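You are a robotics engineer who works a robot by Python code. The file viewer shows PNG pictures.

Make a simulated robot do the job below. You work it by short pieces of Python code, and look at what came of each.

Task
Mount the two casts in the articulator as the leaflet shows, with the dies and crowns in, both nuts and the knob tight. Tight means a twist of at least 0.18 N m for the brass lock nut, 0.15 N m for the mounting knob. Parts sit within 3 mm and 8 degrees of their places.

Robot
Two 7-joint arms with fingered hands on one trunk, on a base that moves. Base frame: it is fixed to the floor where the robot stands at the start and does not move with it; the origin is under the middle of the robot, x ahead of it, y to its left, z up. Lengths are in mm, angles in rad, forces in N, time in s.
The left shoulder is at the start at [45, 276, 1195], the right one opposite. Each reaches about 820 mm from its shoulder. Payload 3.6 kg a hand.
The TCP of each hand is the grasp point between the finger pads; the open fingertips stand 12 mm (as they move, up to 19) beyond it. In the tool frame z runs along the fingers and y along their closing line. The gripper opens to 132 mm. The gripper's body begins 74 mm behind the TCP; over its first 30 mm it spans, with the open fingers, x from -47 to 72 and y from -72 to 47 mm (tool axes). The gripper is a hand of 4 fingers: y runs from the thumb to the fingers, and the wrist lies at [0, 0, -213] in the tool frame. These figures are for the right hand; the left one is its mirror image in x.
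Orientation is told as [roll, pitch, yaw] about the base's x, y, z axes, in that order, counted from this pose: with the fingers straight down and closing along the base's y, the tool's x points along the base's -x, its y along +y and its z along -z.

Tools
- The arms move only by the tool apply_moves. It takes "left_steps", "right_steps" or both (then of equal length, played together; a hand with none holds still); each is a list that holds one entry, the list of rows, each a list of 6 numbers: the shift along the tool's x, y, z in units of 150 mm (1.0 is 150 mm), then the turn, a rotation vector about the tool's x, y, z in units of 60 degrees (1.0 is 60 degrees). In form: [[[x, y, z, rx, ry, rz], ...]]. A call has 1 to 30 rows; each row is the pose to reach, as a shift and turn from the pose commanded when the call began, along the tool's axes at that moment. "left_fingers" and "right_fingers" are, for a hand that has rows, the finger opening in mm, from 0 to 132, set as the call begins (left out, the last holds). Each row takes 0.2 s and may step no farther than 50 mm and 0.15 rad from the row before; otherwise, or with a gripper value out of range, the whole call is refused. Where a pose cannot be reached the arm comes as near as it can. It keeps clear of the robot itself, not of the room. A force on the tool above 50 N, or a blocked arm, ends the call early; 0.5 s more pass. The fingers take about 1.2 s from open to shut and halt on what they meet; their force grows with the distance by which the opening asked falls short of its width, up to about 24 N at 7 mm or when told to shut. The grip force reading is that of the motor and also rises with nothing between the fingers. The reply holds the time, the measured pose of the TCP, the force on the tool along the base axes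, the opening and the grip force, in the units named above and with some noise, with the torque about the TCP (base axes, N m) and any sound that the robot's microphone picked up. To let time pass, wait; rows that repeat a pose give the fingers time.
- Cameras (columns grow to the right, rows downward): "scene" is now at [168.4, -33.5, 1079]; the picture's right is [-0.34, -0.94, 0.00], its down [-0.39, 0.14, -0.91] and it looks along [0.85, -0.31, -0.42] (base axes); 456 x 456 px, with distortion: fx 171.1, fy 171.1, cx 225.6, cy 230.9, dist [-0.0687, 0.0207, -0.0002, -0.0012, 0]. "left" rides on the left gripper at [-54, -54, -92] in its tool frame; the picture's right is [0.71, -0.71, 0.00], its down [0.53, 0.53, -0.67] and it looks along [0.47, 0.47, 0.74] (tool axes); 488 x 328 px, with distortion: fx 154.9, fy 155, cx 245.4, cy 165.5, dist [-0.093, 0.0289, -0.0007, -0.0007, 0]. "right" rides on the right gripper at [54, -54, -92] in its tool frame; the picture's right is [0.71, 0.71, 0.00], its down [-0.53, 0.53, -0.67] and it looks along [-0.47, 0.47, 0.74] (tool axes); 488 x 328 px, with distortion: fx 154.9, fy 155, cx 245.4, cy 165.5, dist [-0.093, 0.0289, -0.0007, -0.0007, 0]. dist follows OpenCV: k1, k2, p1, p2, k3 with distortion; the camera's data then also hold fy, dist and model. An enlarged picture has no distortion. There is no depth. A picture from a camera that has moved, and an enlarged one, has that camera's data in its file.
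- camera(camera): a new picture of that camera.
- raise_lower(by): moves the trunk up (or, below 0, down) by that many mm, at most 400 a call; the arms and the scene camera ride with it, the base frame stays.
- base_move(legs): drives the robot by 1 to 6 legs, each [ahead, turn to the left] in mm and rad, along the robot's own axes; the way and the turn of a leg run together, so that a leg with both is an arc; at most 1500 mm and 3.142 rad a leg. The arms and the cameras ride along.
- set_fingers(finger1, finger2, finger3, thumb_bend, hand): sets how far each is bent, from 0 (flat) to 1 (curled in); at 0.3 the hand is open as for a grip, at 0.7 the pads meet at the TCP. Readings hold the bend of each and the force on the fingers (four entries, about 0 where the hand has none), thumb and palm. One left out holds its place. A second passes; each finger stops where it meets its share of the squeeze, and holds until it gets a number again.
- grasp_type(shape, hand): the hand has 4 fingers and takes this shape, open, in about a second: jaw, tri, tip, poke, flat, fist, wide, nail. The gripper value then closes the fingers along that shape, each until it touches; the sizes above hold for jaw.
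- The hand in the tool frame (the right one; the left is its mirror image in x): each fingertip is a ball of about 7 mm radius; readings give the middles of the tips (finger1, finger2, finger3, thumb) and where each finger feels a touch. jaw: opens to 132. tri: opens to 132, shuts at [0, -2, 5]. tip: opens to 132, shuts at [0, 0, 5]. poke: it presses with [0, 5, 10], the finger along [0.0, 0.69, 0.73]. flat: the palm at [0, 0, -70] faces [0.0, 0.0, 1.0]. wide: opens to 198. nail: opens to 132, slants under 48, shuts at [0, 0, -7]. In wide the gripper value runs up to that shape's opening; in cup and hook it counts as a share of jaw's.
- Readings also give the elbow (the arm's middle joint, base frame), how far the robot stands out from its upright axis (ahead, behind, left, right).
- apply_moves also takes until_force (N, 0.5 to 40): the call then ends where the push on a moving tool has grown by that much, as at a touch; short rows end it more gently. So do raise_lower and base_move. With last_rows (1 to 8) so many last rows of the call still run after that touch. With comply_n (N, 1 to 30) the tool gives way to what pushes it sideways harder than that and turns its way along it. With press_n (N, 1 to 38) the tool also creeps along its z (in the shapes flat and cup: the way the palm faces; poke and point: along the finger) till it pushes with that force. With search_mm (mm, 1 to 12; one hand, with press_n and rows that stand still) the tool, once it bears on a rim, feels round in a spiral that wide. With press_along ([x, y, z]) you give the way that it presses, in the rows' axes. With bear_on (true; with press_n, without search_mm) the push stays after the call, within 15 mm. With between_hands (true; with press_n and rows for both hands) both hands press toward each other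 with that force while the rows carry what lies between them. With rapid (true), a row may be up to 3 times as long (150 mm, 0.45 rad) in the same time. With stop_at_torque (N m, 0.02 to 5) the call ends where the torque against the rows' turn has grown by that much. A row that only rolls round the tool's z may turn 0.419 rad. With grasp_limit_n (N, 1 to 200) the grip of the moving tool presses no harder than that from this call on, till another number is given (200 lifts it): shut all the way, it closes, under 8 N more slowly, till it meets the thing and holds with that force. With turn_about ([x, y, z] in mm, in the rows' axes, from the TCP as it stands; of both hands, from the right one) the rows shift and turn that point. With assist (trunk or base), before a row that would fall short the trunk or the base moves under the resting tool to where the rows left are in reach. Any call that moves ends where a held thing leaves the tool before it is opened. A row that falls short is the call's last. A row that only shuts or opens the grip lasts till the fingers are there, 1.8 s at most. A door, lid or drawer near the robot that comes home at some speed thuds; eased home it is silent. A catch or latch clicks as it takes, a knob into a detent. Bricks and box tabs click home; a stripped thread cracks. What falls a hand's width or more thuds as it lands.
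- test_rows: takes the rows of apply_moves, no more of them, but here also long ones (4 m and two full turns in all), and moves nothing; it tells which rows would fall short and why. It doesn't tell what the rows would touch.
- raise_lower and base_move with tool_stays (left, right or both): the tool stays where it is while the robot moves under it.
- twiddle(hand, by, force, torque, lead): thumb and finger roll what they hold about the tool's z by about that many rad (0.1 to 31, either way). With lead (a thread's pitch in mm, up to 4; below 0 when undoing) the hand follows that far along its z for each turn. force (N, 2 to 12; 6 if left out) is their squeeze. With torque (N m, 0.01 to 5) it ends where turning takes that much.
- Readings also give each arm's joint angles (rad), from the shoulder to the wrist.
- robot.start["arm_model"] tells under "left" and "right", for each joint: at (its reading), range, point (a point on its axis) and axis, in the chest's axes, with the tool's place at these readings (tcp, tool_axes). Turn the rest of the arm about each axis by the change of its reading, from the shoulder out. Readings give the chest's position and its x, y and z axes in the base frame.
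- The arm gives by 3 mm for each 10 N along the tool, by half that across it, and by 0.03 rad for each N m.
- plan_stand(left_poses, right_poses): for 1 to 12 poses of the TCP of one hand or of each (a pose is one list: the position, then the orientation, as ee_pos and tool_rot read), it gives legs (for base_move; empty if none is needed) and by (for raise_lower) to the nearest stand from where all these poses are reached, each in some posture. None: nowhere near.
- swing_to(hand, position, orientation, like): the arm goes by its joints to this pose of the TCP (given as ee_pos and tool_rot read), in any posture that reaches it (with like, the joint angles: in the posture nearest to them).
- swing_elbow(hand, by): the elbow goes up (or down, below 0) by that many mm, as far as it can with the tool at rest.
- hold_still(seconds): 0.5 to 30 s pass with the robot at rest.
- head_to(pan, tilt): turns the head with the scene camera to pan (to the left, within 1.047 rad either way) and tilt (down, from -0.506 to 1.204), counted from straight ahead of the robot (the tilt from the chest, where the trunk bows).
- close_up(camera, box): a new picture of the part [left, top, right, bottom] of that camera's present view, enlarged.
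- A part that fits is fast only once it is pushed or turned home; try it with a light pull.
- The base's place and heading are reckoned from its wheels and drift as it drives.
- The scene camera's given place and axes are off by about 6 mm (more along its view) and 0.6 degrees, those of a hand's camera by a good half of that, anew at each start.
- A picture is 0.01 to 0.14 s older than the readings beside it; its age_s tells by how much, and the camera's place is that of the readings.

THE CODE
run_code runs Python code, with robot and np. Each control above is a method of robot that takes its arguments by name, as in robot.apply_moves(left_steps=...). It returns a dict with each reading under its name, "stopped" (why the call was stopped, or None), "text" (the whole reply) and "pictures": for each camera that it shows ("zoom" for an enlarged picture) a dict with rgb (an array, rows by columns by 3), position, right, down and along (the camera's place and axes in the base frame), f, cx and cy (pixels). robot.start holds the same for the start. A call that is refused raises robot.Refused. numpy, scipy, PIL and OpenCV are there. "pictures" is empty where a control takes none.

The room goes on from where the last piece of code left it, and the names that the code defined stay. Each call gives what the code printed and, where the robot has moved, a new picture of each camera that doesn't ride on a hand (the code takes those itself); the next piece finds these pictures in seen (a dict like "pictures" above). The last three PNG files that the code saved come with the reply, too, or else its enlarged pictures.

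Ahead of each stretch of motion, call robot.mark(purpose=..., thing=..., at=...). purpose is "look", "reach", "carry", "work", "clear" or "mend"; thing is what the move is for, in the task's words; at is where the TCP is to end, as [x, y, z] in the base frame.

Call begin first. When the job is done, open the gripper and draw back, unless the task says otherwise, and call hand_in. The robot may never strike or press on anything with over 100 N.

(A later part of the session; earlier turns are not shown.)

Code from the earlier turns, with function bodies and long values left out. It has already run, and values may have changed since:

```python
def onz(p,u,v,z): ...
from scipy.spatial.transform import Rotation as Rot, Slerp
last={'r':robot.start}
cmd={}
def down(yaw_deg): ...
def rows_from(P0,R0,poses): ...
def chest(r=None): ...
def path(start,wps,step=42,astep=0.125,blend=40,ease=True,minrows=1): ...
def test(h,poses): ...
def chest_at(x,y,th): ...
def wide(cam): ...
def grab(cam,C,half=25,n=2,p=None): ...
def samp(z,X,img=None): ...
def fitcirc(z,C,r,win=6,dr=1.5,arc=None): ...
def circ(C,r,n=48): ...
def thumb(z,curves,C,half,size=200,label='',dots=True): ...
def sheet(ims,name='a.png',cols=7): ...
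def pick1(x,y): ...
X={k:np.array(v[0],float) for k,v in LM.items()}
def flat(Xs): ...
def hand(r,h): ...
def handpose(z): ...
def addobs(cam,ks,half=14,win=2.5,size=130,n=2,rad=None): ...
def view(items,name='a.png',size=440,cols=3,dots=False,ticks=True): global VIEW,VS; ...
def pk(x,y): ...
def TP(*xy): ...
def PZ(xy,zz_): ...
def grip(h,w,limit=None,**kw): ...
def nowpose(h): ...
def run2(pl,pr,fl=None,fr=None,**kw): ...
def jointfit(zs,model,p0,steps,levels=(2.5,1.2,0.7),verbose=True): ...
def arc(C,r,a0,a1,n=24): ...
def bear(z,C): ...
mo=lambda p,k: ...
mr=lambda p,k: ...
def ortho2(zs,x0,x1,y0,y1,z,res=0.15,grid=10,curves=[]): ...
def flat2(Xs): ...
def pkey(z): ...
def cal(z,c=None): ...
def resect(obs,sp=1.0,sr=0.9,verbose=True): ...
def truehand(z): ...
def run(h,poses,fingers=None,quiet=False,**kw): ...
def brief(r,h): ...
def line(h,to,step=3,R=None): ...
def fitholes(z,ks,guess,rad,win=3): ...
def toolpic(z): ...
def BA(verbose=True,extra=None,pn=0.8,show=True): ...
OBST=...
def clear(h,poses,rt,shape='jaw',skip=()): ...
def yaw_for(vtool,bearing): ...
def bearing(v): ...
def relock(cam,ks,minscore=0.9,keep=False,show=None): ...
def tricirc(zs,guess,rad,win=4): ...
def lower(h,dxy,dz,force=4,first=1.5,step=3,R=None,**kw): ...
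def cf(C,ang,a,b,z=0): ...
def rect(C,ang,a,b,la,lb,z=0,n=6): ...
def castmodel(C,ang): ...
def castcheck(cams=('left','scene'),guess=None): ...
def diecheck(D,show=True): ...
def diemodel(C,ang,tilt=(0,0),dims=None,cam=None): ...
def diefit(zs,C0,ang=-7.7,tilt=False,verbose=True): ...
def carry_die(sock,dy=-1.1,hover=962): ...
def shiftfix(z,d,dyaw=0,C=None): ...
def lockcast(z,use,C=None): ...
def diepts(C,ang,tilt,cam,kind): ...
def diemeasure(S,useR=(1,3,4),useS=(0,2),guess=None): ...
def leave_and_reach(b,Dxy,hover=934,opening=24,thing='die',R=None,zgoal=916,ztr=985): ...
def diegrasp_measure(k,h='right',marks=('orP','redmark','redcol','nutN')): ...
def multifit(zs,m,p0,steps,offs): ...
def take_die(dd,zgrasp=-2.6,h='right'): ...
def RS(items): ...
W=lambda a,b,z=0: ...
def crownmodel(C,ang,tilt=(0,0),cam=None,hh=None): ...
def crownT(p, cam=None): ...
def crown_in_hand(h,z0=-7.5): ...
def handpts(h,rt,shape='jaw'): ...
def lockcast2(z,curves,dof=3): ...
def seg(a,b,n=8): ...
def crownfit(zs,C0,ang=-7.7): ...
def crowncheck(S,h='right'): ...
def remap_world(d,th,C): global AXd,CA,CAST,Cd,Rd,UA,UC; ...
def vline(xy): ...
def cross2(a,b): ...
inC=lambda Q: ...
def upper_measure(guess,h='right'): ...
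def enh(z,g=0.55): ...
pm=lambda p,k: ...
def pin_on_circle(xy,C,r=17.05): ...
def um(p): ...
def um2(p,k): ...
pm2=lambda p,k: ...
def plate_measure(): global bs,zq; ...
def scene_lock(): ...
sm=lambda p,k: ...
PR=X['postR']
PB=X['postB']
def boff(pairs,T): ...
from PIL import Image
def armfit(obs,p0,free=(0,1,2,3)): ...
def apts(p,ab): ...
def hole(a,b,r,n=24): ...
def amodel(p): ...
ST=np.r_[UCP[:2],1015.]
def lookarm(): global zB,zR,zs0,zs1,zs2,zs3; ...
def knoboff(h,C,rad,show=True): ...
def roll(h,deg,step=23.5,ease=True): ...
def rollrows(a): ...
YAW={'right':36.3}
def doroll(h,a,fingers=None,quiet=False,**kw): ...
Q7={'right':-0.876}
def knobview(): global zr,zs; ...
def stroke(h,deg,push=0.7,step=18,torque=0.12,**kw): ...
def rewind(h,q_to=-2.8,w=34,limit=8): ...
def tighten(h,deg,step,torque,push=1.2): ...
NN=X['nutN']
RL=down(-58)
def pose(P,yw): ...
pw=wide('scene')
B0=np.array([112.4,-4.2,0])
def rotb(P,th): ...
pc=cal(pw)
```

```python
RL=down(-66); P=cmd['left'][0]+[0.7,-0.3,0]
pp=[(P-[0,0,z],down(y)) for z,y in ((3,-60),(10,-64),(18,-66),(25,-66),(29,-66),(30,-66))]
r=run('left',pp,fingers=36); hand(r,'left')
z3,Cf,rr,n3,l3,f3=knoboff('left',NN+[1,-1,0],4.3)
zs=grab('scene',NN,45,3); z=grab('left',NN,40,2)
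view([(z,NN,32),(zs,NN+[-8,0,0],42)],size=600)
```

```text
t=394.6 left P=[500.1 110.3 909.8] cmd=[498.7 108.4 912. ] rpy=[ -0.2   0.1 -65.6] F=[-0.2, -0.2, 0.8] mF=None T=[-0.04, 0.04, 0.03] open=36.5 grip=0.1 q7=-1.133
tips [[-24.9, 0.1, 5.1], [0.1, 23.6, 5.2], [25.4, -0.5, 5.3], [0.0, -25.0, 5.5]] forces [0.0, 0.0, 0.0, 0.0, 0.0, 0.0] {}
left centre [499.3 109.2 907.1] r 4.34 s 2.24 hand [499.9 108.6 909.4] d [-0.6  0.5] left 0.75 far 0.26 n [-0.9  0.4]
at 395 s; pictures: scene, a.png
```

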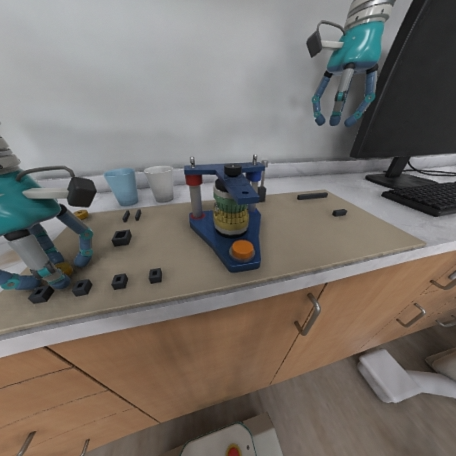

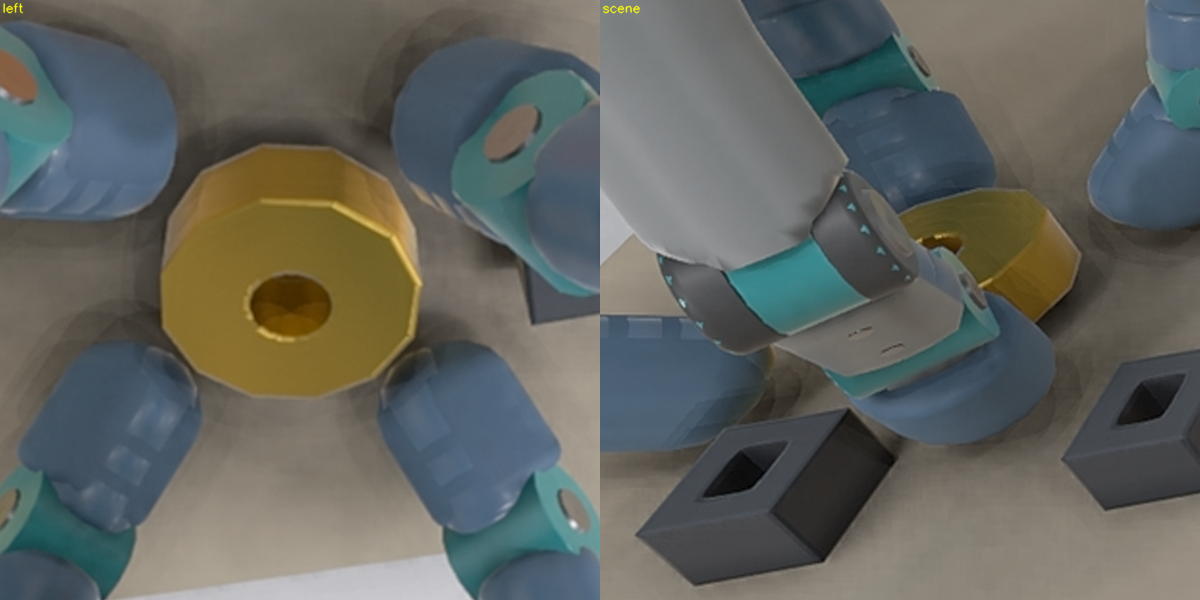

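```python
r=grip('left',0,8)
its=[]
for k,C,h in (('postR',PR,14),('postB',PB,14),('pin',X['pintop'],14)):
    z=grab('scene',C,20,3); its.append((z,C,h,[circ(C,2.8 if k!='pin' else 7,12)]))
view(its,size=450)
for k,C,rad in (('orP',np.array([437.7,-139.2,920.1]),15),('nutF',X['nutF'],13.5),('knob',np.array([500.5,-149,1016.]),12.7)):
    z=grab('scene',C,25,3); print(k,fitcirc(cal(z),C,rad,win=5,dr=0.3))
```

```text
t=395.7 left P=[500.1 110.4 910. ] cmd=[498.7 108.4 912. ] rpy=[ -0.2   0.1 -65.6] F=[0.0, 0.3, -0.2] mF=[-0.22, 0.07, 0.48] T=[-0.05, 0.0, 0.01] open=24.5 grip=7.8 q7=-1.133
tips [[-17.5, -0.2, 4.8], [1.0, 19.1, 5.4], [18.9, -0.2, 5.0], [0.1, -17.2, 4.6]] forces [3.1, 3.9, 3.0, 0.1, 4.2, 0.0] {'left_touch': [[-13.6, -0.7, 5.0], [-0.5, 14.1, 4.8], [14.0, -0.7, 5.2], [1.4, -13.3, 5.3]]}
orP (array([ 437.8, -138.7,  920.1]), np.float64(15.075330262372136), np.float64(1.671447515487671))
nutF (array([683.1, 129.6, 907.1]), np.float64(13.591755584146751), np.float64(1.4625191688537598))
knob (array([ 499.2, -148.4, 1016. ]), np.float64(12.385422376851352), np.float64(1.105720043182373))
at 396 s; pictures: scene, a.png
```

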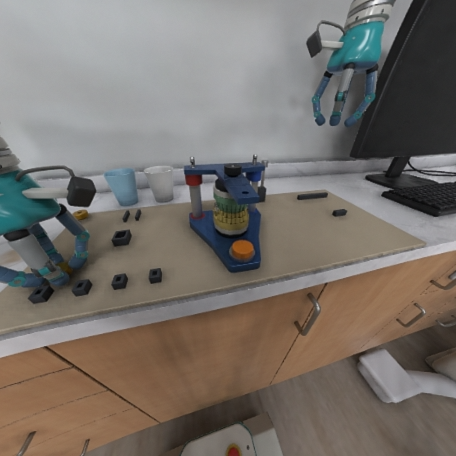

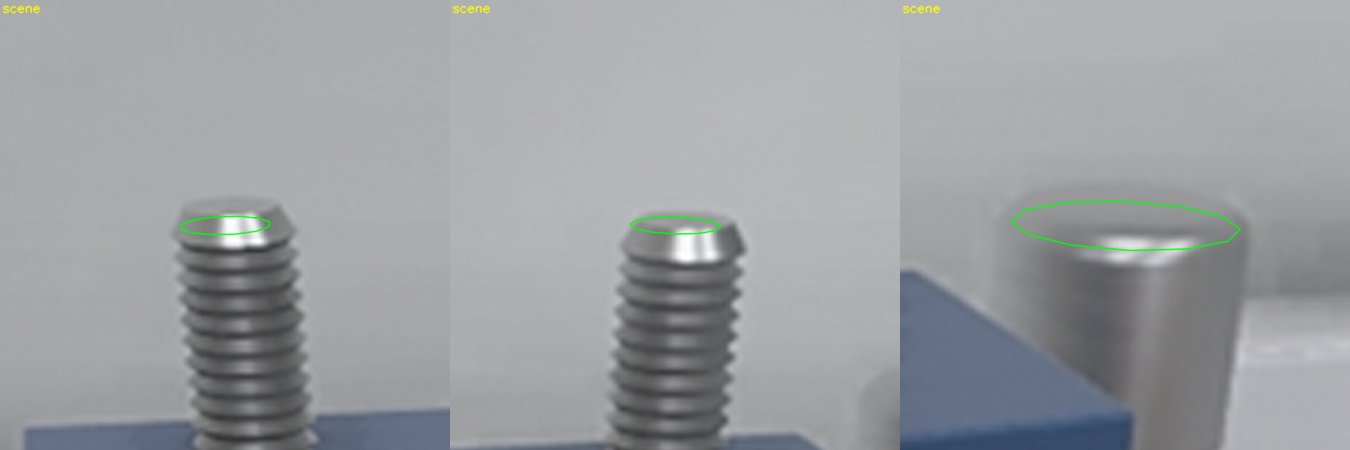

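```python
PR=np.array([570.3,-105.5,1018.]); PB=np.array([550.2,-213.3,1018.]); MP=(PR+PB)/2; sb=169.4
uu=np.array([np.cos(np.radians(sb)),np.sin(np.radians(sb))]); vv=np.array([-uu[1],uu[0]])
for i,(a,b,rr) in enumerate([(0,55,15),(0,-55,15),(0,0,15),(35,0,20),(70,0,18),(100,0,15),(128,0,13)]):
    OBST['arm%d'%i]=(*(MP[:2]+a*uu+b*vv),rr,1002.6)
OBST['postR']=(*PR[:2],4,1018); OBST['postB']=(*PB[:2],4,1018); OBST['stud']=(501,-148.6,13.5,1016.5)
robot.mark(purpose='carry',thing='brass lock nut onto the red post',at=[PR[0],PR[1],1024])
P=cmd['left'][0].copy(); tgt=np.array([PR[0],PR[1],1043.]); RN=down(127)
pp=[(P+[0,0,3],RL),(P+[0,0,12],RL),(P+[0,0,26],RL)]
pp+=path(pp[-1],[(np.array([510,85,1020.]),down(-10)),(np.array([540,-10,1056.]),down(60)),(np.array([tgt[0],tgt[1],1056.]),RN),(tgt,RN)],blend=24,astep=0.142)
print(len(pp),clear('left',pp,19),test('left',pp))
```

```text
29 {'postR': 17.5} left hand would fall short: row 27, 28, 29 (row 27: joint 7 at its end (1 is at the shoulder); short by 3.0 mm and 1.309 rad; another posture of the arm reaches the last pose; with assist the robot looks for a place from which the rows are in reach)
at 396 s; pictures: scene
```

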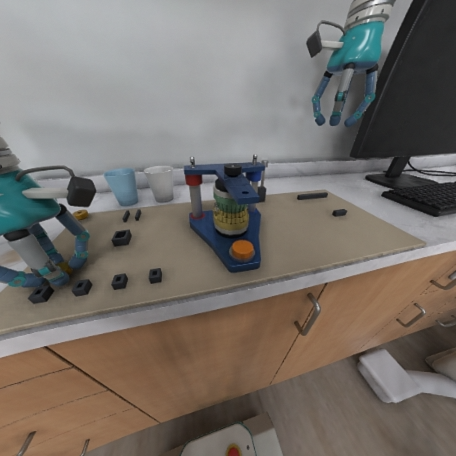

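```python
_rows_from=rows_from
def rows_from(P0,R0,poses):
    rows=[list(x) for x in _rows_from(P0,R0,poses)]; prev=np.zeros(3)
    for x in rows:
        v=np.array(x[3:]); n=np.linalg.norm(v)
        if n>1e-6:
            c=[v*(1+6*k/n) for k in (-1,0,1)]; v=min(c,key=lambda w:np.linalg.norm(w-prev))
        x[3:]=[float(t) for t in v]; prev=v
    return rows
print(np.round(rows_from(*cmd['left'],pp)[-5:],2),test('left',pp))
print([j['range'] for j in robot.start['arm_model']['left']['joints']] if 'joints' in robot.start['arm_model']['left'] else robot.start['arm_model']['left'].keys())
```

```text
[[-1.3 -0.1 -1.  -0.  -0.  -2.9]
 [-1.4 -0.1 -1.  -0.  -0.  -3. ]
 [-1.4 -0.1 -1.  -0.  -0.  -3.1]
 [-1.5 -0.1 -0.9 -0.  -0.  -3.2]
 [-1.5 -0.1 -0.9 -0.  -0.  -3.2]] every row is in reach
dict_keys(['at', 'range', 'point', 'axis', 'slides', 'tcp', 'tool_axes'])
at 396 s; pictures: scene
```

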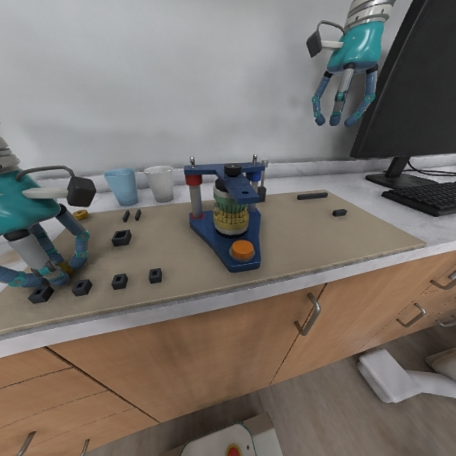

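```python
r=run('left',pp); hand(r,'left'); print(robot.start['arm_model']['left']['range'][6], [l for l in r['text'].split('\n') if 'allow' in l])
zs=grab('scene',PR+[0,0,6],30,3); zl=grab('left',PR+[0,0,6],30,3)
view([(zs,PR+[0,0,6],25),(zl,PR+[0,0,6],25)],size=600)
```

```text
t=402.0 left P=[ 570.7 -106.  1040.2] cmd=[ 570.3 -105.5 1043. ] rpy=[  0.   -0.1 127. ] F=[0.1, 0.0, -0.4] mF=None T=[0.03, 0.01, -0.03] open=22.5 grip=8.5 q7=2.035
tips [[-17.5, -0.2, 4.8], [-0.3, 18.7, 4.9], [18.2, 0.0, 5.1], [-0.3, -16.5, 5.4]] forces [5.1, 7.9, 5.5, 0.1, 8.5, 0.0] {'left_touch': [[-12.4, -1.0, 4.6], [-0.9, 14.4, 5.2], [13.1, 0.9, 4.8], [0.9, -13.4, 4.7]]}
[-3.00197, 3.00197] ["left joints allow a turn about the tool's z of: [4.887, -0.873]"]
at 402 s; pictures: scene, a.png
```

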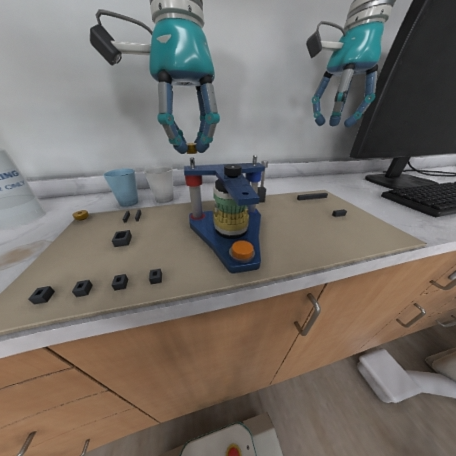

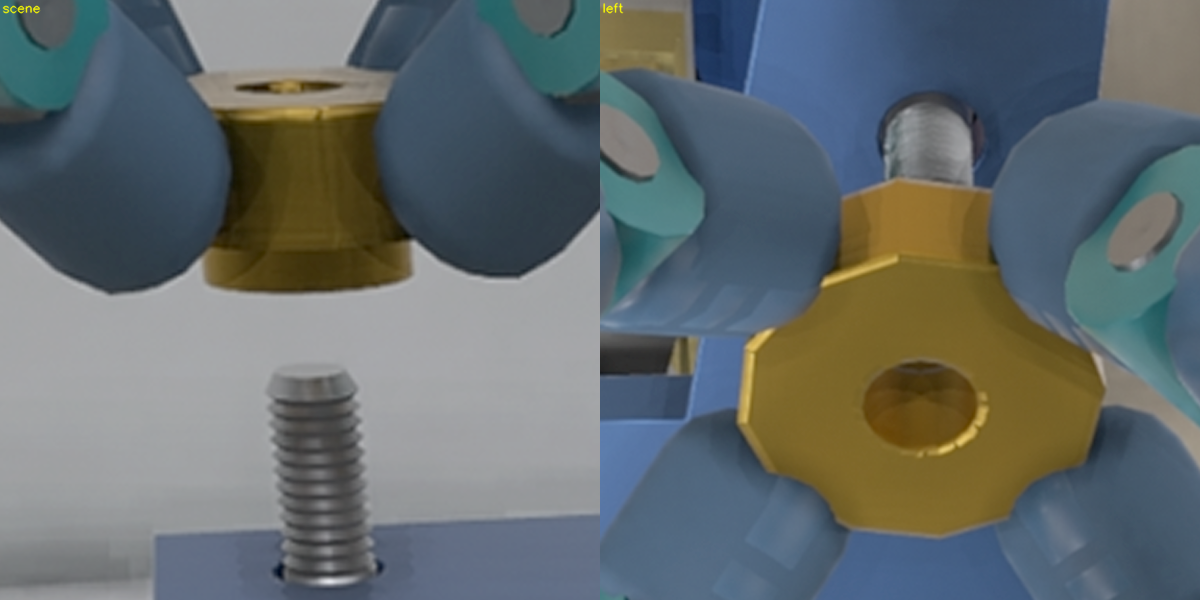

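```python
d=boff([((308,274),(311,369)),((921,407),(929,150))],PR); print(d)
r=lower('left',-d,23,force=2.5,first=2,step=1.6)
def nutview(h,C):
    global zs,zl
    zs=grab('scene',C+[0,0,-5],32,3); zl=grab(h,C,30,3); zo=grab('scene',ST+[0,0,-45],120,2)
    view([(zs,C+[0,0,-5],26),(zl,C,24),(zo,ST+[0,0,-45],115,[circ([437.7,-139.2,920.1],15,24)])],size=520)
nutview('left',PR)
```

```text
scene bearing -11.1 left by -0.57
left bearing -98.8 left by -0.39
[-0.5 -0.5]
t=405.3 left P=[ 571.6 -104.5 1022. ] cmd=[ 570.8 -105.  1021.6] rpy=[  0.   -0.1 127. ] F=[0.0, -0.8, -0.8] mF=None T=[0.01, 0.0, 0.0] open=23.8 grip=8.1 q7=2.037
   stopped in row 14 (left hand): the force on the tool changed by as much as was asked; the commanded pose now lies on the row's line, as far along as the tool got
went down 21.4
tips [[-17.6, 0.0, 5.6], [-0.3, 18.7, 4.9], [18.2, 0.0, 5.1], [-0.3, -16.5, 5.4]] forces [5.0, 8.2, 5.0, 0.0, 8.0, 0.0] {'left_touch': [[-13.2, -0.9, 4.6], [-0.7, 14.4, 4.8], [13.9, 1.2, 4.7], [1.5, -13.6, 5.0]]}
at 405 s; pictures: scene, a.png
```

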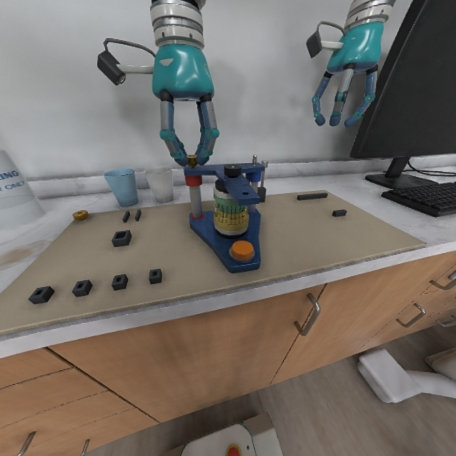

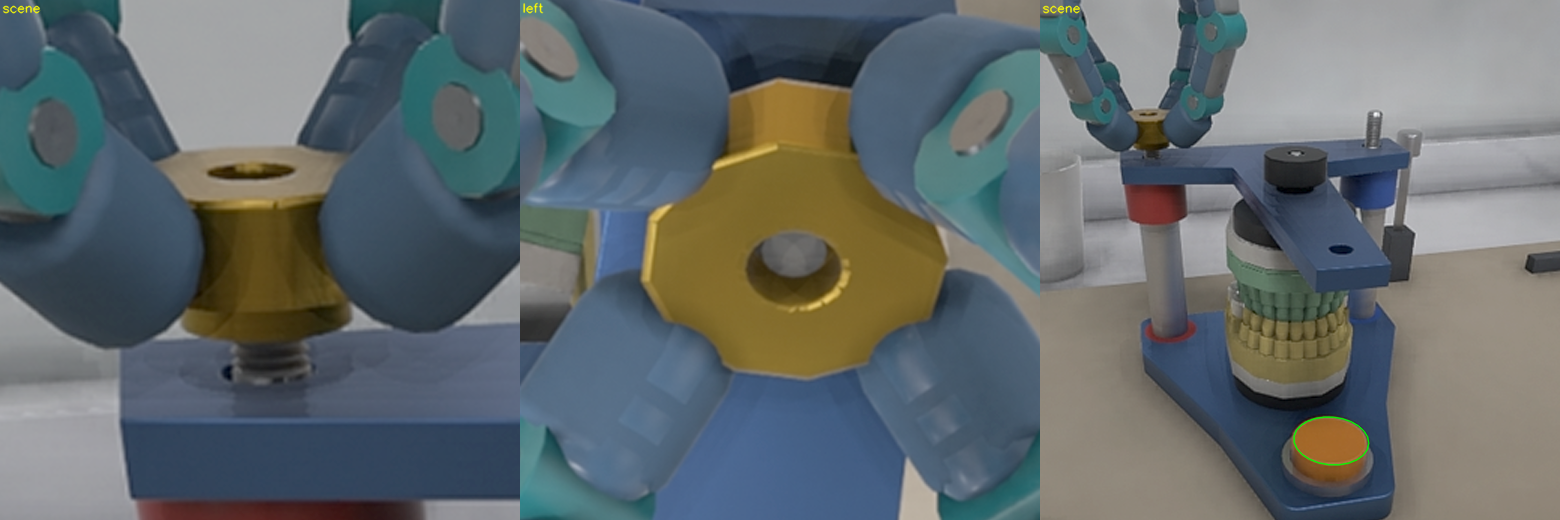

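```python
SG={'right':1,'left':-1}
def _after(h,r,a_last,q0,P,push):
    q=r[h+'_joint angles'][6]
    if r['stopped']:
        ym=np.degrees(r[h+'_tool_rot'][2]); YAW[h]=ym+360*np.round((YAW[h]+SG[h]*np.degrees(q0-q)-ym)/360)
    else: YAW[h]+=a_last
    Q7[h]=q; cmd[h]=(P-[0,0,push],down(YAW[h])); last['r']=r
def turn(h,a,push,torque,quiet=False):
    P,R=cmd[h]; q0=Q7[h]
    rows=([[0,0,push/150,0,0,0]] if push else [])+[[0,0,push/150,0,0,-float(x)/60] for x in a]
    r=robot.apply_moves(**{h+'_steps':[rows]},**({'stop_at_torque':torque} if torque else {})); _after(h,r,a[-1],q0,P,push)
    if not quiet or r['stopped']: brief(r,h); hand(r,h); print('   yaw',round(YAW[h],1),'turned',round(SG[h]*np.degrees(Q7[h]-q0),1))
    return r
def room(h): return np.degrees(2.82-SG[h]*Q7[h])
def stroke(h,push=1.0,step=18,torque=0.12): return turn(h,roll(h,-room(h),step),push,torque)
def tighten(h,deg,step,torque,push=1.2):
    n=min(29,int(np.ceil(deg/step))); return turn(h,-np.arange(1,n+1)*deg/n,push,torque)
def rewind(h,w=36,limit=8,deg=None):
    r=run(h,[cmd[h]],fingers=w,quiet=True)
    deg=deg or np.degrees(SG[h]*Q7[h]+2.8)
    r=turn(h,roll(h,deg),0,None,quiet=True); print('rewound',round(deg),'open',r[h+'_opening'],'F',r[h+'_wrist_force'])
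    r=grip(h,0,limit); Q7[h]=r[h+'_joint angles'][6]; return r
YAW['left']=127.; Q7['left']=2.037
robot.mark(purpose='work',thing='brass lock nut on the red post',at=[PR[0],PR[1],1017.5])
r=stroke('left',push=1.2,step=16)
nutview('left',PR)
```

```text
t=409.8 left P=[ 571.5 -105.9 1021.2] cmd=[ 570.8 -105.  1020.4] rpy=[   0.3   -0.1 -151.2] F=[-1.9, -1.5, -0.8] mF=None T=[0.04, 0.0, 0.05] open=23.6 grip=7.9 q7=-2.813
tips [[-17.6, -1.0, 5.8], [-0.3, 18.7, 4.9], [18.2, 0.0, 5.1], [-0.3, -16.5, 5.4]] forces [5.4, 7.8, 5.3, 0.1, 8.2, 0.0] {'left_touch': [[-13.0, -1.0, 5.2], [-1.1, 13.7, 5.4], [14.3, 1.4, 4.9], [1.0, -13.6, 4.9]]}
   yaw -151.3 turned 277.9
at 410 s; pictures: scene, a.png
```

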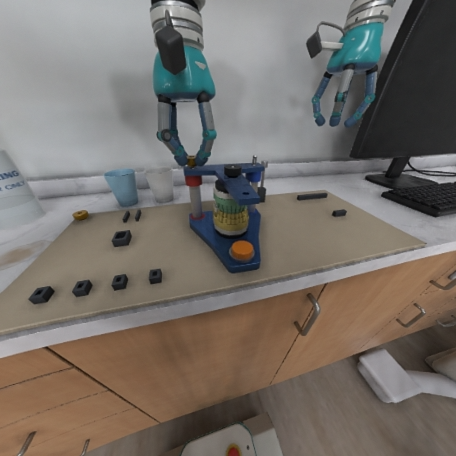

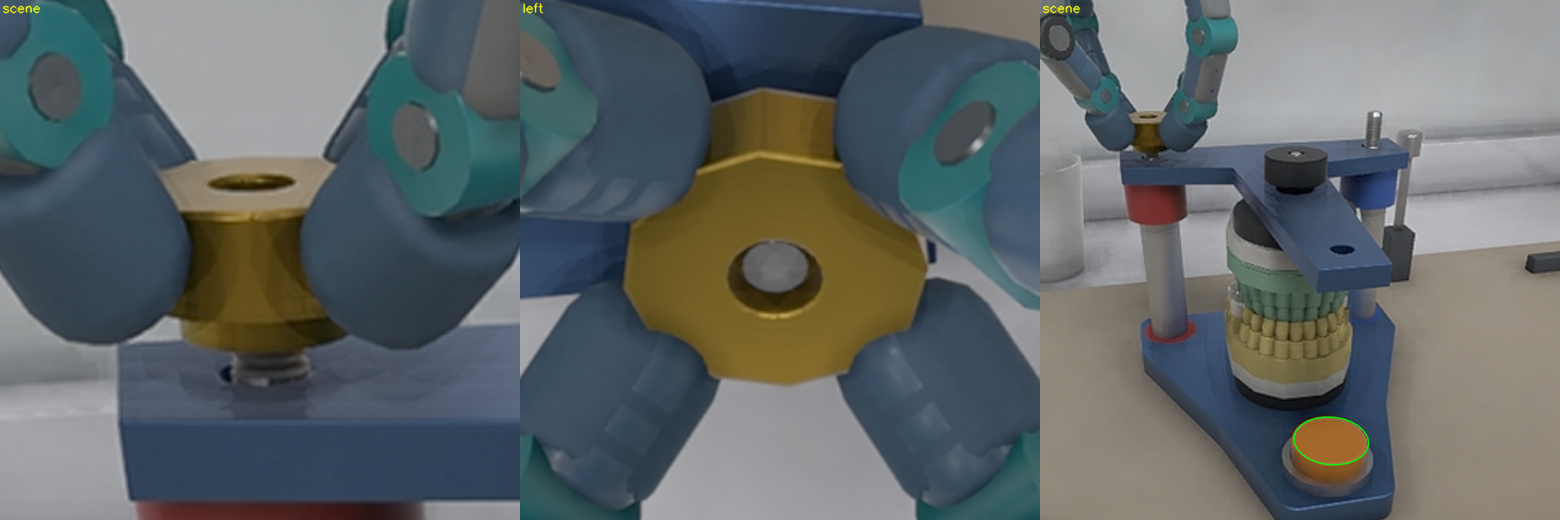

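```python
for i in range(2):
    r=rewind('left'); r=stroke('left',push=1.1,step=20)
    if r['stopped']: break
nutview('left',PR)
```

```text
rewound 322 open 35.9 F [-1.2, -0.3, 0.1]
t=415.5 left P=[ 573.6 -106.4 1021.6] cmd=[ 570.8 -105.  1020.4] rpy=[ -0.1  -0.2 170.5] F=[-0.6, -0.3, 0.4] mF=[-0.16, 0.2, 0.36] T=[0.0, 0.03, 0.05] open=21.0 grip=5.6 q7=2.787
tips [[-18.3, -0.1, 5.4], [-0.6, 18.6, 5.1], [16.6, 0.5, 4.6], [-0.8, -16.5, 5.0]] forces [5.4, 4.9, 4.4, 0.1, 4.7, 0.0] {'left_touch': [[-14.0, 0.1, 5.5], [-0.4, 13.6, 4.5], [11.9, 0.1, 5.0], [0.0, -12.7, 4.9]]}
t=419.7 left P=[ 571.9 -105.8 1020.7] cmd=[ 570.8 -105.  1019.3] rpy=[   0.2    0.1 -150.8] F=[1.9, 0.3, 0.5] mF=None T=[0.0, 0.03, 0.06] open=21.0 grip=5.2 q7=-2.808
tips [[-18.3, -0.1, 5.4], [-0.6, 18.6, 5.1], [16.6, 0.5, 4.6], [-0.8, -16.5, 5.0]] forces [5.3, 5.2, 5.3, 0.0, 5.8, 0.1] {'left_touch': [[-13.3, 0.1, 5.2], [0.1, 13.3, 4.9], [12.3, 0.2, 4.7], [0.2, -12.3, 4.3]]}
   yaw -150.9 turned 320.6
rewound 321 open 35.7 F [-0.2, 0.0, 0.0]
t=425.6 left P=[ 572.3 -104.5 1020.1] cmd=[ 570.8 -105.  1019.3] rpy=[  0.   -0.1 170.4] F=[-0.9, -1.1, -0.2] mF=[0.01, -0.28, 0.15] T=[0.02, 0.03, -0.01] open=21.6 grip=5.5 q7=2.794
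tips [[-18.4, -0.5, 5.7], [-0.2, 18.3, 6.0], [17.3, 0.2, 5.7], [-0.2, -17.0, 5.4]] forces [6.3, 6.4, 5.5, 0.0, 4.7, 0.0] {'left_touch': [[-13.6, 0.7, 5.8], [-0.2, 13.2, 5.6], [12.8, -0.4, 4.9], [0.1, -13.2, 5.6]]}
t=429.8 left P=[ 572.4 -106.3 1018.6] cmd=[ 570.8 -105.  1018.2] rpy=[   0.1   -0.2 -151.2] F=[-0.5, 0.1, 0.5] mF=None T=[0.02, 0.02, 0.04] open=21.0 grip=8.2 q7=-2.815
tips [[-16.8, -0.7, 4.7], [-0.6, 16.4, 6.2], [17.3, 0.2, 5.7], [-0.2, -17.0, 5.4]] forces [7.9, 8.3, 7.0, 0.0, 7.3, 0.0] {'left_touch': [[-13.6, 0.4, 5.6], [0.0, 12.9, 6.2], [13.3, 0.6, 5.4], [0.0, -13.5, 5.3]]}
   yaw -151.3 turned 321.4
at 430 s; pictures: scene, a.png
```

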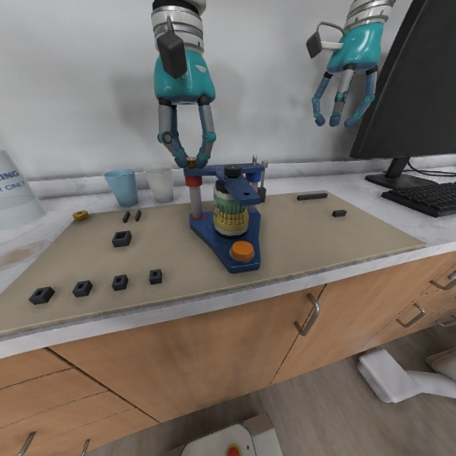

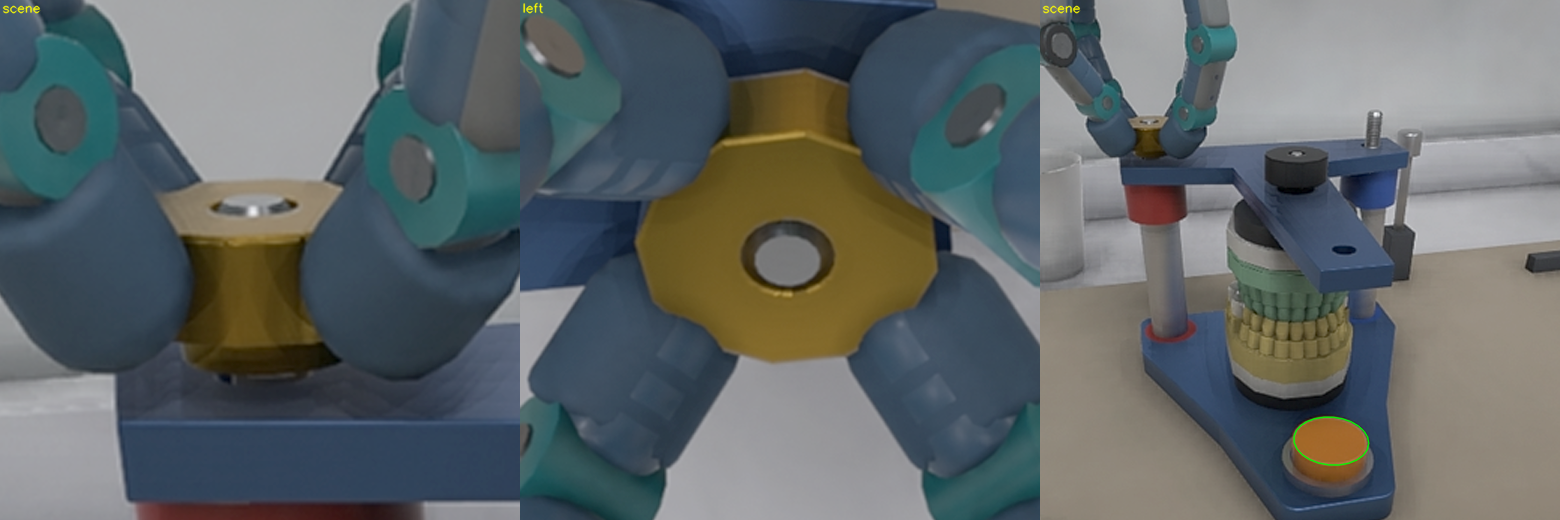

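```python
r=rewind('left'); r=stroke('left',push=0.4,step=18)
nutview('left',PR)
```

```text
rewound 322 open 35.7 F [0.5, 0.2, -0.6]
t=435.9 left P=[ 573.1 -104.5 1019.1] cmd=[ 570.8 -105.  1018.2] rpy=[  0.1   0.2 170.4] F=[2.1, -0.3, 0.1] mF=[0.36, -0.5, 0.0] T=[-0.01, -0.03, -0.04] open=21.8 grip=7.5 q7=2.798
tips [[-18.0, 0.6, 4.5], [0.1, 18.1, 5.0], [16.9, 0.3, 5.2], [0.1, -15.8, 5.0]] forces [6.4, 7.5, 8.4, 0.0, 6.6, 0.1] {'left_touch': [[-12.7, -0.3, 4.9], [0.0, 14.4, 5.1], [13.1, -0.3, 4.9], [0.0, -11.4, 5.9]]}
t=440.7 left P=[ 572.  -104.9 1019.3] cmd=[ 570.8 -105.  1017.8] rpy=[   0.1   -0.4 -151.1] F=[-0.7, 0.2, 0.2] mF=None T=[0.03, -0.02, 0.01] open=21.8 grip=5.8 q7=-2.817
tips [[-18.0, 0.6, 4.5], [0.1, 18.1, 5.0], [16.9, 0.3, 5.2], [0.0, -17.1, 4.5]] forces [4.9, 5.0, 5.1, 0.0, 4.6, 0.0] {'left_touch': [[-14.3, 0.1, 5.3], [-0.3, 14.0, 5.0], [12.0, -0.2, 5.1], [0.0, -11.6, 5.4]]}
   yaw -151.5 turned 321.7
at 441 s; pictures: scene, a.png
```

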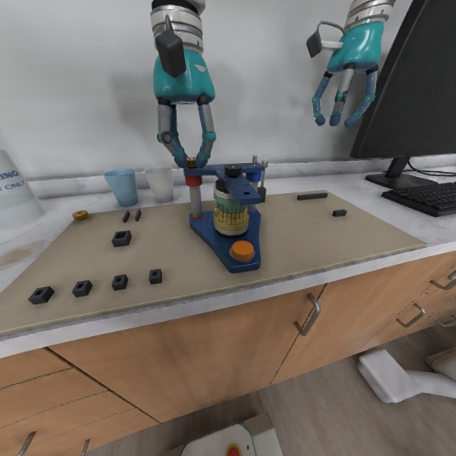

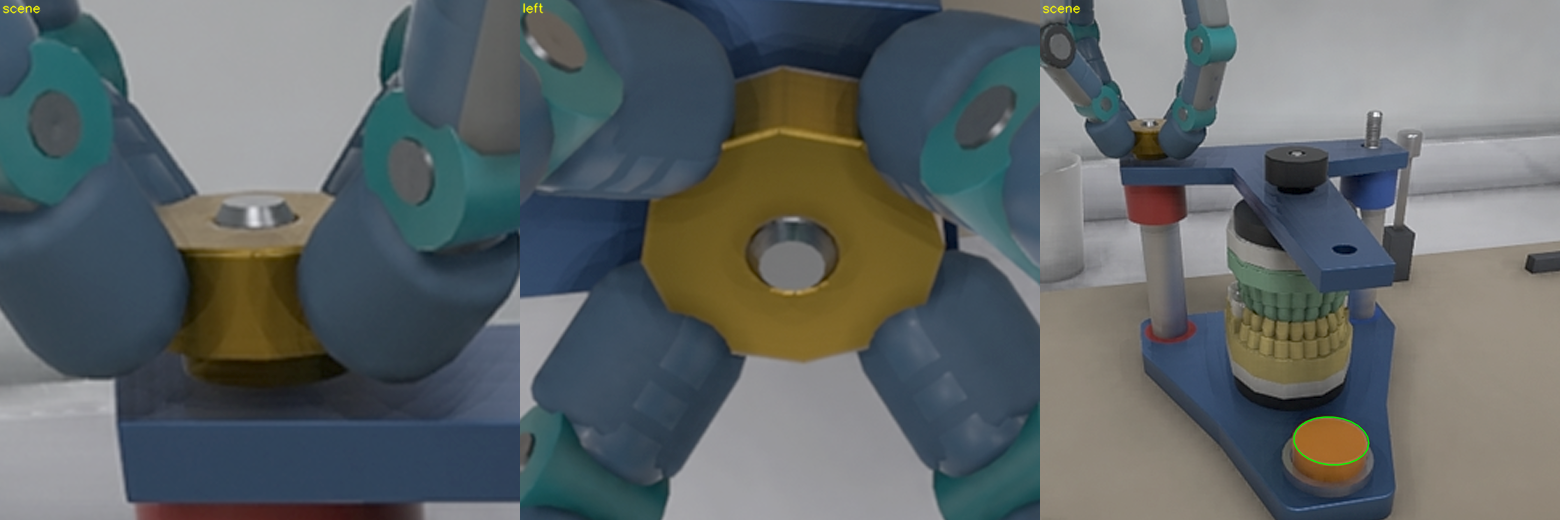

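```python
r=rewind('left',limit=12); r=stroke('left',push=0.3,step=12,torque=0.11)
nutview('left',PR)
```

```text
rewound 322 open 35.0 F [-0.2, 0.6, 0.6]
t=447.2 left P=[ 572.  -105.2 1019. ] cmd=[ 570.8 -105.  1017.8] rpy=[  0.1   0.2 170.5] F=[0.4, -0.7, 0.3] mF=[0.39, -0.34, 0.34] T=[-0.02, 0.03, 0.02] open=21.0 grip=8.1 q7=2.798
tips [[-16.5, 0.1, 5.0], [-0.2, 18.0, 5.6], [16.1, 0.6, 5.9], [-0.4, -15.9, 4.9]] forces [8.0, 9.1, 8.8, 0.0, 8.6, 0.0] {'left_touch': [[-12.6, 1.4, 5.2], [1.5, 13.6, 6.0], [12.8, -0.4, 6.7], [-1.0, -12.2, 4.9]]}
t=452.6 left P=[ 571.8 -105.2 1018.3] cmd=[ 570.8 -105.  1017.5] rpy=[ -0.1  -0.2 -87. ] F=[-0.6, -0.8, -0.3] mF=None T=[0.04, 0.03, -0.05] open=20.9 grip=11.7 q7=-1.695
   stopped in row 24 (left hand): the torque grew by the amount asked; the commanded pose is now the measured one
tips [[-16.5, 0.1, 5.0], [0.2, 17.0, 4.8], [16.1, 0.6, 5.9], [0.0, -16.8, 5.7]] forces [10.7, 11.4, 11.5, 0.0, 11.0, 0.0] {'left_touch': [[-12.8, 0.6, 5.1], [-0.2, 13.4, 4.6], [12.9, -0.5, 5.3], [0.0, -13.2, 5.4]]}
   yaw -87.0 turned 257.4
at 453 s; pictures: scene, a.png
```

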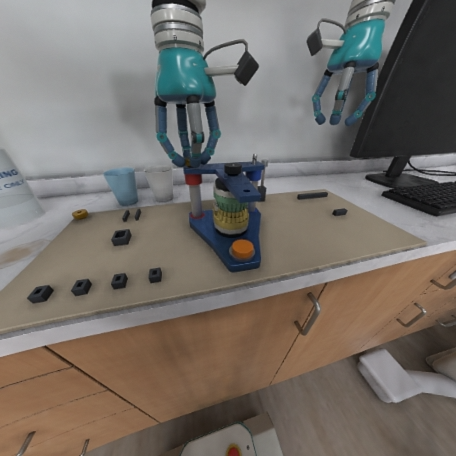

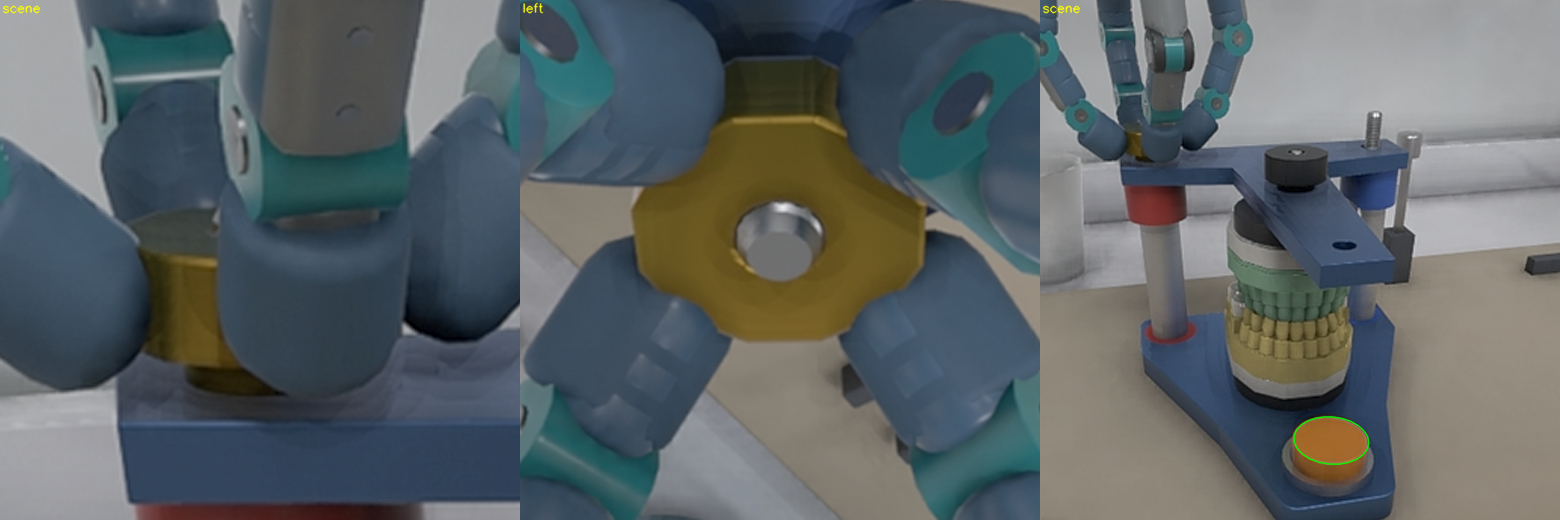

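```python
r=tighten('left',44,1.55,0.30,push=0.8)
nutview('left',PR)
```

```text
t=458.4 left P=[ 572.1 -105.  1017.9] cmd=[ 570.8 -105.  1016.7] rpy=[   0.    -0.3 -116.9] F=[-0.5, -1.0, 1.7] mF=None T=[0.03, -0.02, 0.23] open=21.2 grip=12.6 q7=-2.218
   stopped in row 23 (left hand): the torque grew by the amount asked; the commanded pose is now the measured one
tips [[-16.5, 0.1, 5.0], [0.2, 17.0, 4.8], [16.3, -0.2, 4.3], [-0.2, -15.7, 5.2]] forces [12.1, 11.9, 11.3, 0.0, 11.8, 0.1] {'left_touch': [[-12.4, 0.9, 4.9], [0.7, 12.9, 4.7], [12.9, -0.5, 5.1], [0.2, -13.2, 5.2]]}
   yaw -116.9 turned 30.0
at 458 s; pictures: scene, a.png
```

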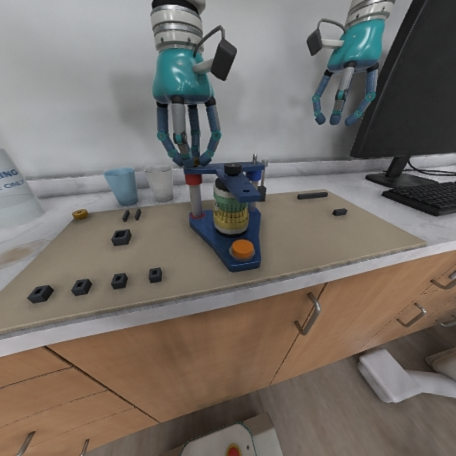

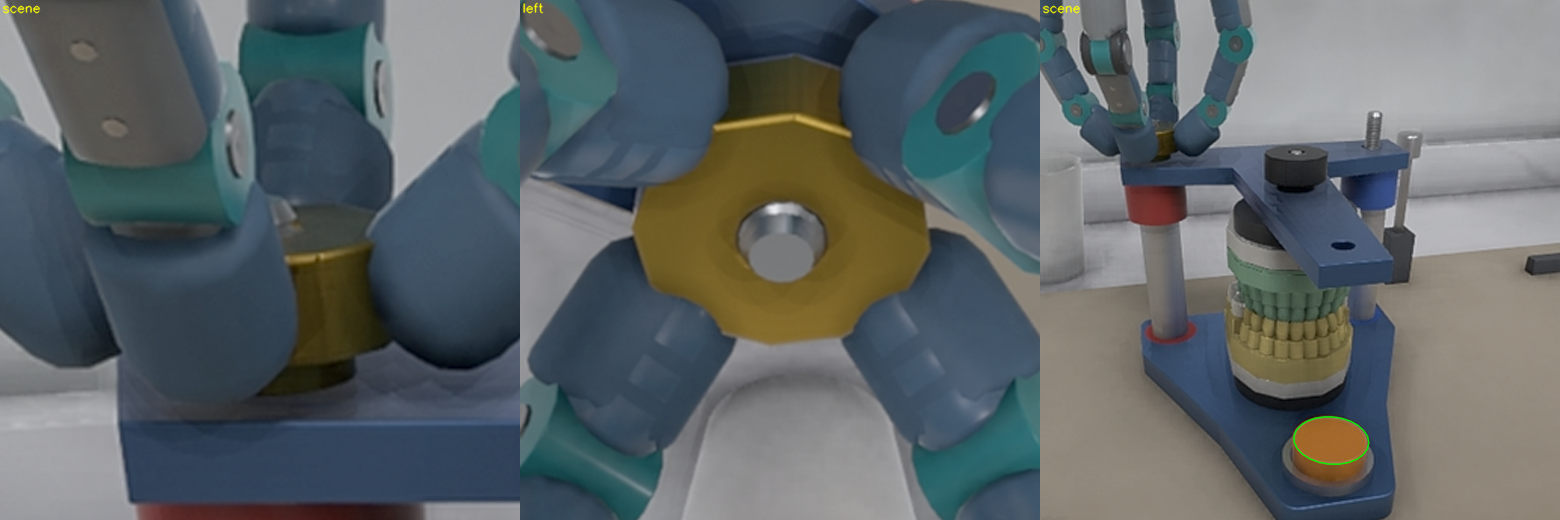

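```python
robot.mark(purpose='clear',thing='brass lock nut on the red post',at=[571,-105,1060])
r=run('left',[cmd['left']],fingers=40); hand(r,'left')
NF=np.array([682,129.6,907.1])
z=grab('scene',NF+[-30,60,40],170,2); view([(z,NF+[-20,60,40],150,[circ(NF,13.7,12)])],size=800)
```

```text
t=459.6 left P=[ 572.  -104.9 1015.9] cmd=[ 570.8 -105.  1016.7] rpy=[   0.1   -0.2 -117.4] F=[0.2, -0.7, 0.1] mF=[-0.28, -0.2, 0.92] T=[0.04, 0.0, -0.03] open=39.0 grip=0.0 q7=-2.225
tips [[-26.5, 0.4, 5.1], [-0.7, 27.3, 5.5], [26.9, -0.1, 5.4], [0.3, -26.6, 4.6]] forces [0.0, 0.0, 0.1, 0.0, 0.1, 0.0] {}
at 460 s; pictures: scene, a.png
```

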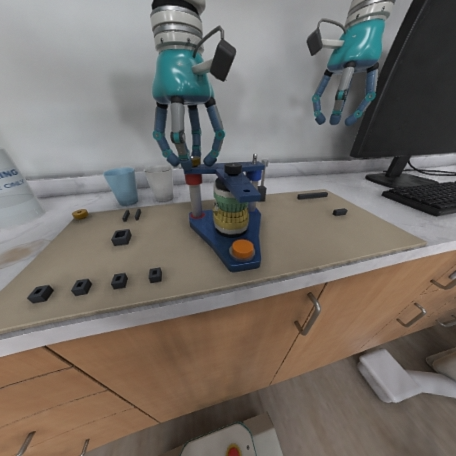

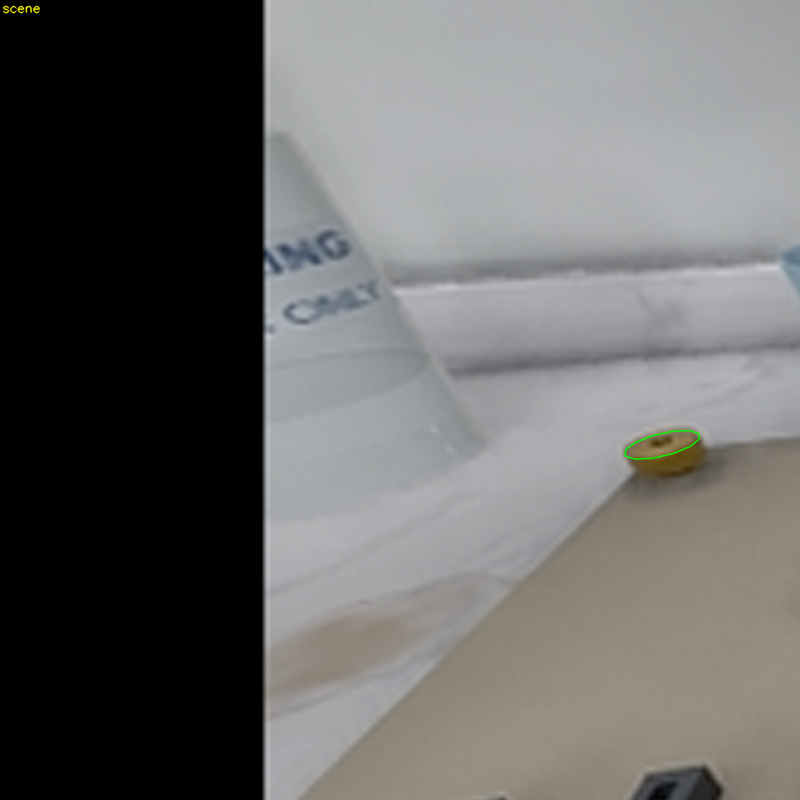

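```python
e=PZ((487,445),891); f=PZ((400,493),891); g=PZ((275,523),891); print(e,f,g)
# circle through the three foot points
A=np.array([[2*(f[0]-e[0]),2*(f[1]-e[1])],[2*(g[0]-e[0]),2*(g[1]-e[1])]]); b=np.array([f[:2]@f[:2]-e[:2]@e[:2],g[:2]@g[:2]-e[:2]@e[:2]]); c=np.linalg.solve(A,b); print(c,np.linalg.norm(c-e[:2]))
vdir=(e[:2]-pw['position'][:2]); vdir/=np.linalg.norm(vdir); cb=e[:2]+65*np.array([-vdir[1],vdir[0]]); print(cb)
OBST['bottle']=(*cb,70,1200); OBST['nutR']=(*PR[:2],14,1018)
P0=np.array([572.,-105,1016.5]); cmd['left']=(P0,down(YAW['left']))
for yw in (-45,-20,5):
    R=down(yw)
    pp=[(P0+[0,0,7],cmd['left'][1])]; pp+=path(pp[0],[(P0+[0,0,42],cmd['left'][1]),(np.array([630,40,1050.]),down((yw-117)/2-5)),(np.array([NF[0],NF[1],1000.]),R),(np.array([NF[0],NF[1],942.]),R)],blend=26,astep=0.14)
    print(yw,len(pp),clear('left',pp+[(np.array([NF[0],NF[1],910.]),R)],27),test('left',pp))
```

```text
[751.8 225.8 891. ] [709.  239.8 891. ] [697.  274.5 891. ]
[742.8 270.9] 45.96147309927024
[719.5 282.2]
-45 14 {'nutR': 4.2, 'arm1': 8.0, 'arm2': 11.5, 'colR': 13.3, 'postR': 14.2, 'arm3': 16.2, 'bluecup': 16.4} every row is in reach
-20 17 {'nutR': 4.2, 'arm1': 8.0, 'arm2': 11.5, 'colR': 13.3, 'postR': 14.2, 'arm3': 16.2, 'bluecup': 18.7} every row is in reach
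5 20 {'nutR': 4.2, 'arm1': 8.0, 'arm2': 11.5, 'colR': 13.3, 'postR': 14.2, 'arm3': 16.2, 'bluecup': 19.2} every row is in reach
at 460 s; pictures: scene
```

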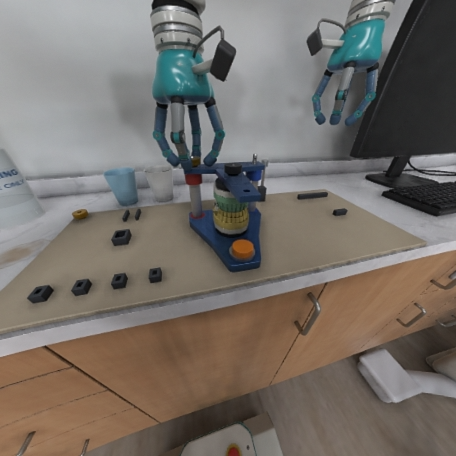

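```python
yw=-20; RF=down(yw)
pp=[(P0+[0,0,7],cmd['left'][1])]; pp+=path(pp[0],[(P0+[0,0,42],cmd['left'][1]),(np.array([630,40,1050.]),down((yw-117)/2-5)),(np.array([NF[0],NF[1],1000.]),RF),(np.array([NF[0],NF[1],942.]),RF)],blend=26,astep=0.14)
robot.mark(purpose='reach',thing='second brass lock nut',at=[NF[0],NF[1],910])
r=run('left',pp); hand(r,'left'); print(r['left_elbow'])
z3,Cf,rr,n3,l3,f3=knoboff('left',NF,4.3); z4,Cf2,rr2,*_=knoboff('left',NF,13.5)
zs=grab('scene',PR+[0,0,-10],35,3)
view([(z4,NF,22,[circ(Cf,rr,16),circ(Cf2,rr2,24)]),(zs,PR+[0,0,-10],30)],size=600)
```

```text
t=463.5 left P=[684.5 127.3 939.4] cmd=[682.  129.6 942. ] rpy=[ -0.5   0.  -20.6] F=[0.3, 0.4, 0.7] mF=None T=[-0.01, 0.02, 0.0] open=39.4 grip=0.0 q7=-0.976
tips [[-27.6, 0.1, 5.0], [-0.7, 27.3, 5.5], [26.9, -0.1, 5.4], [0.3, -26.6, 4.6]] forces [0.0, 0.0, 0.0, 0.1, 0.1, 0.0] {}
[493.2, 347.7, 1183.6]
left centre [682.3 128.1 907.1] r 4.39 s 1.83 hand [684.2 128.3 940.2] d [-1.9  0.1] left 1.69 far 0.82 n [-0.9 -0.4]
left centre [682.6 128.5 907.1] r 13.36 s 1.6 hand [684.2 128.3 940.2] d [-1.6  0.4] left 1.29 far 0.99 n [-0.9 -0.4]
at 463 s; pictures: scene, a.png
```

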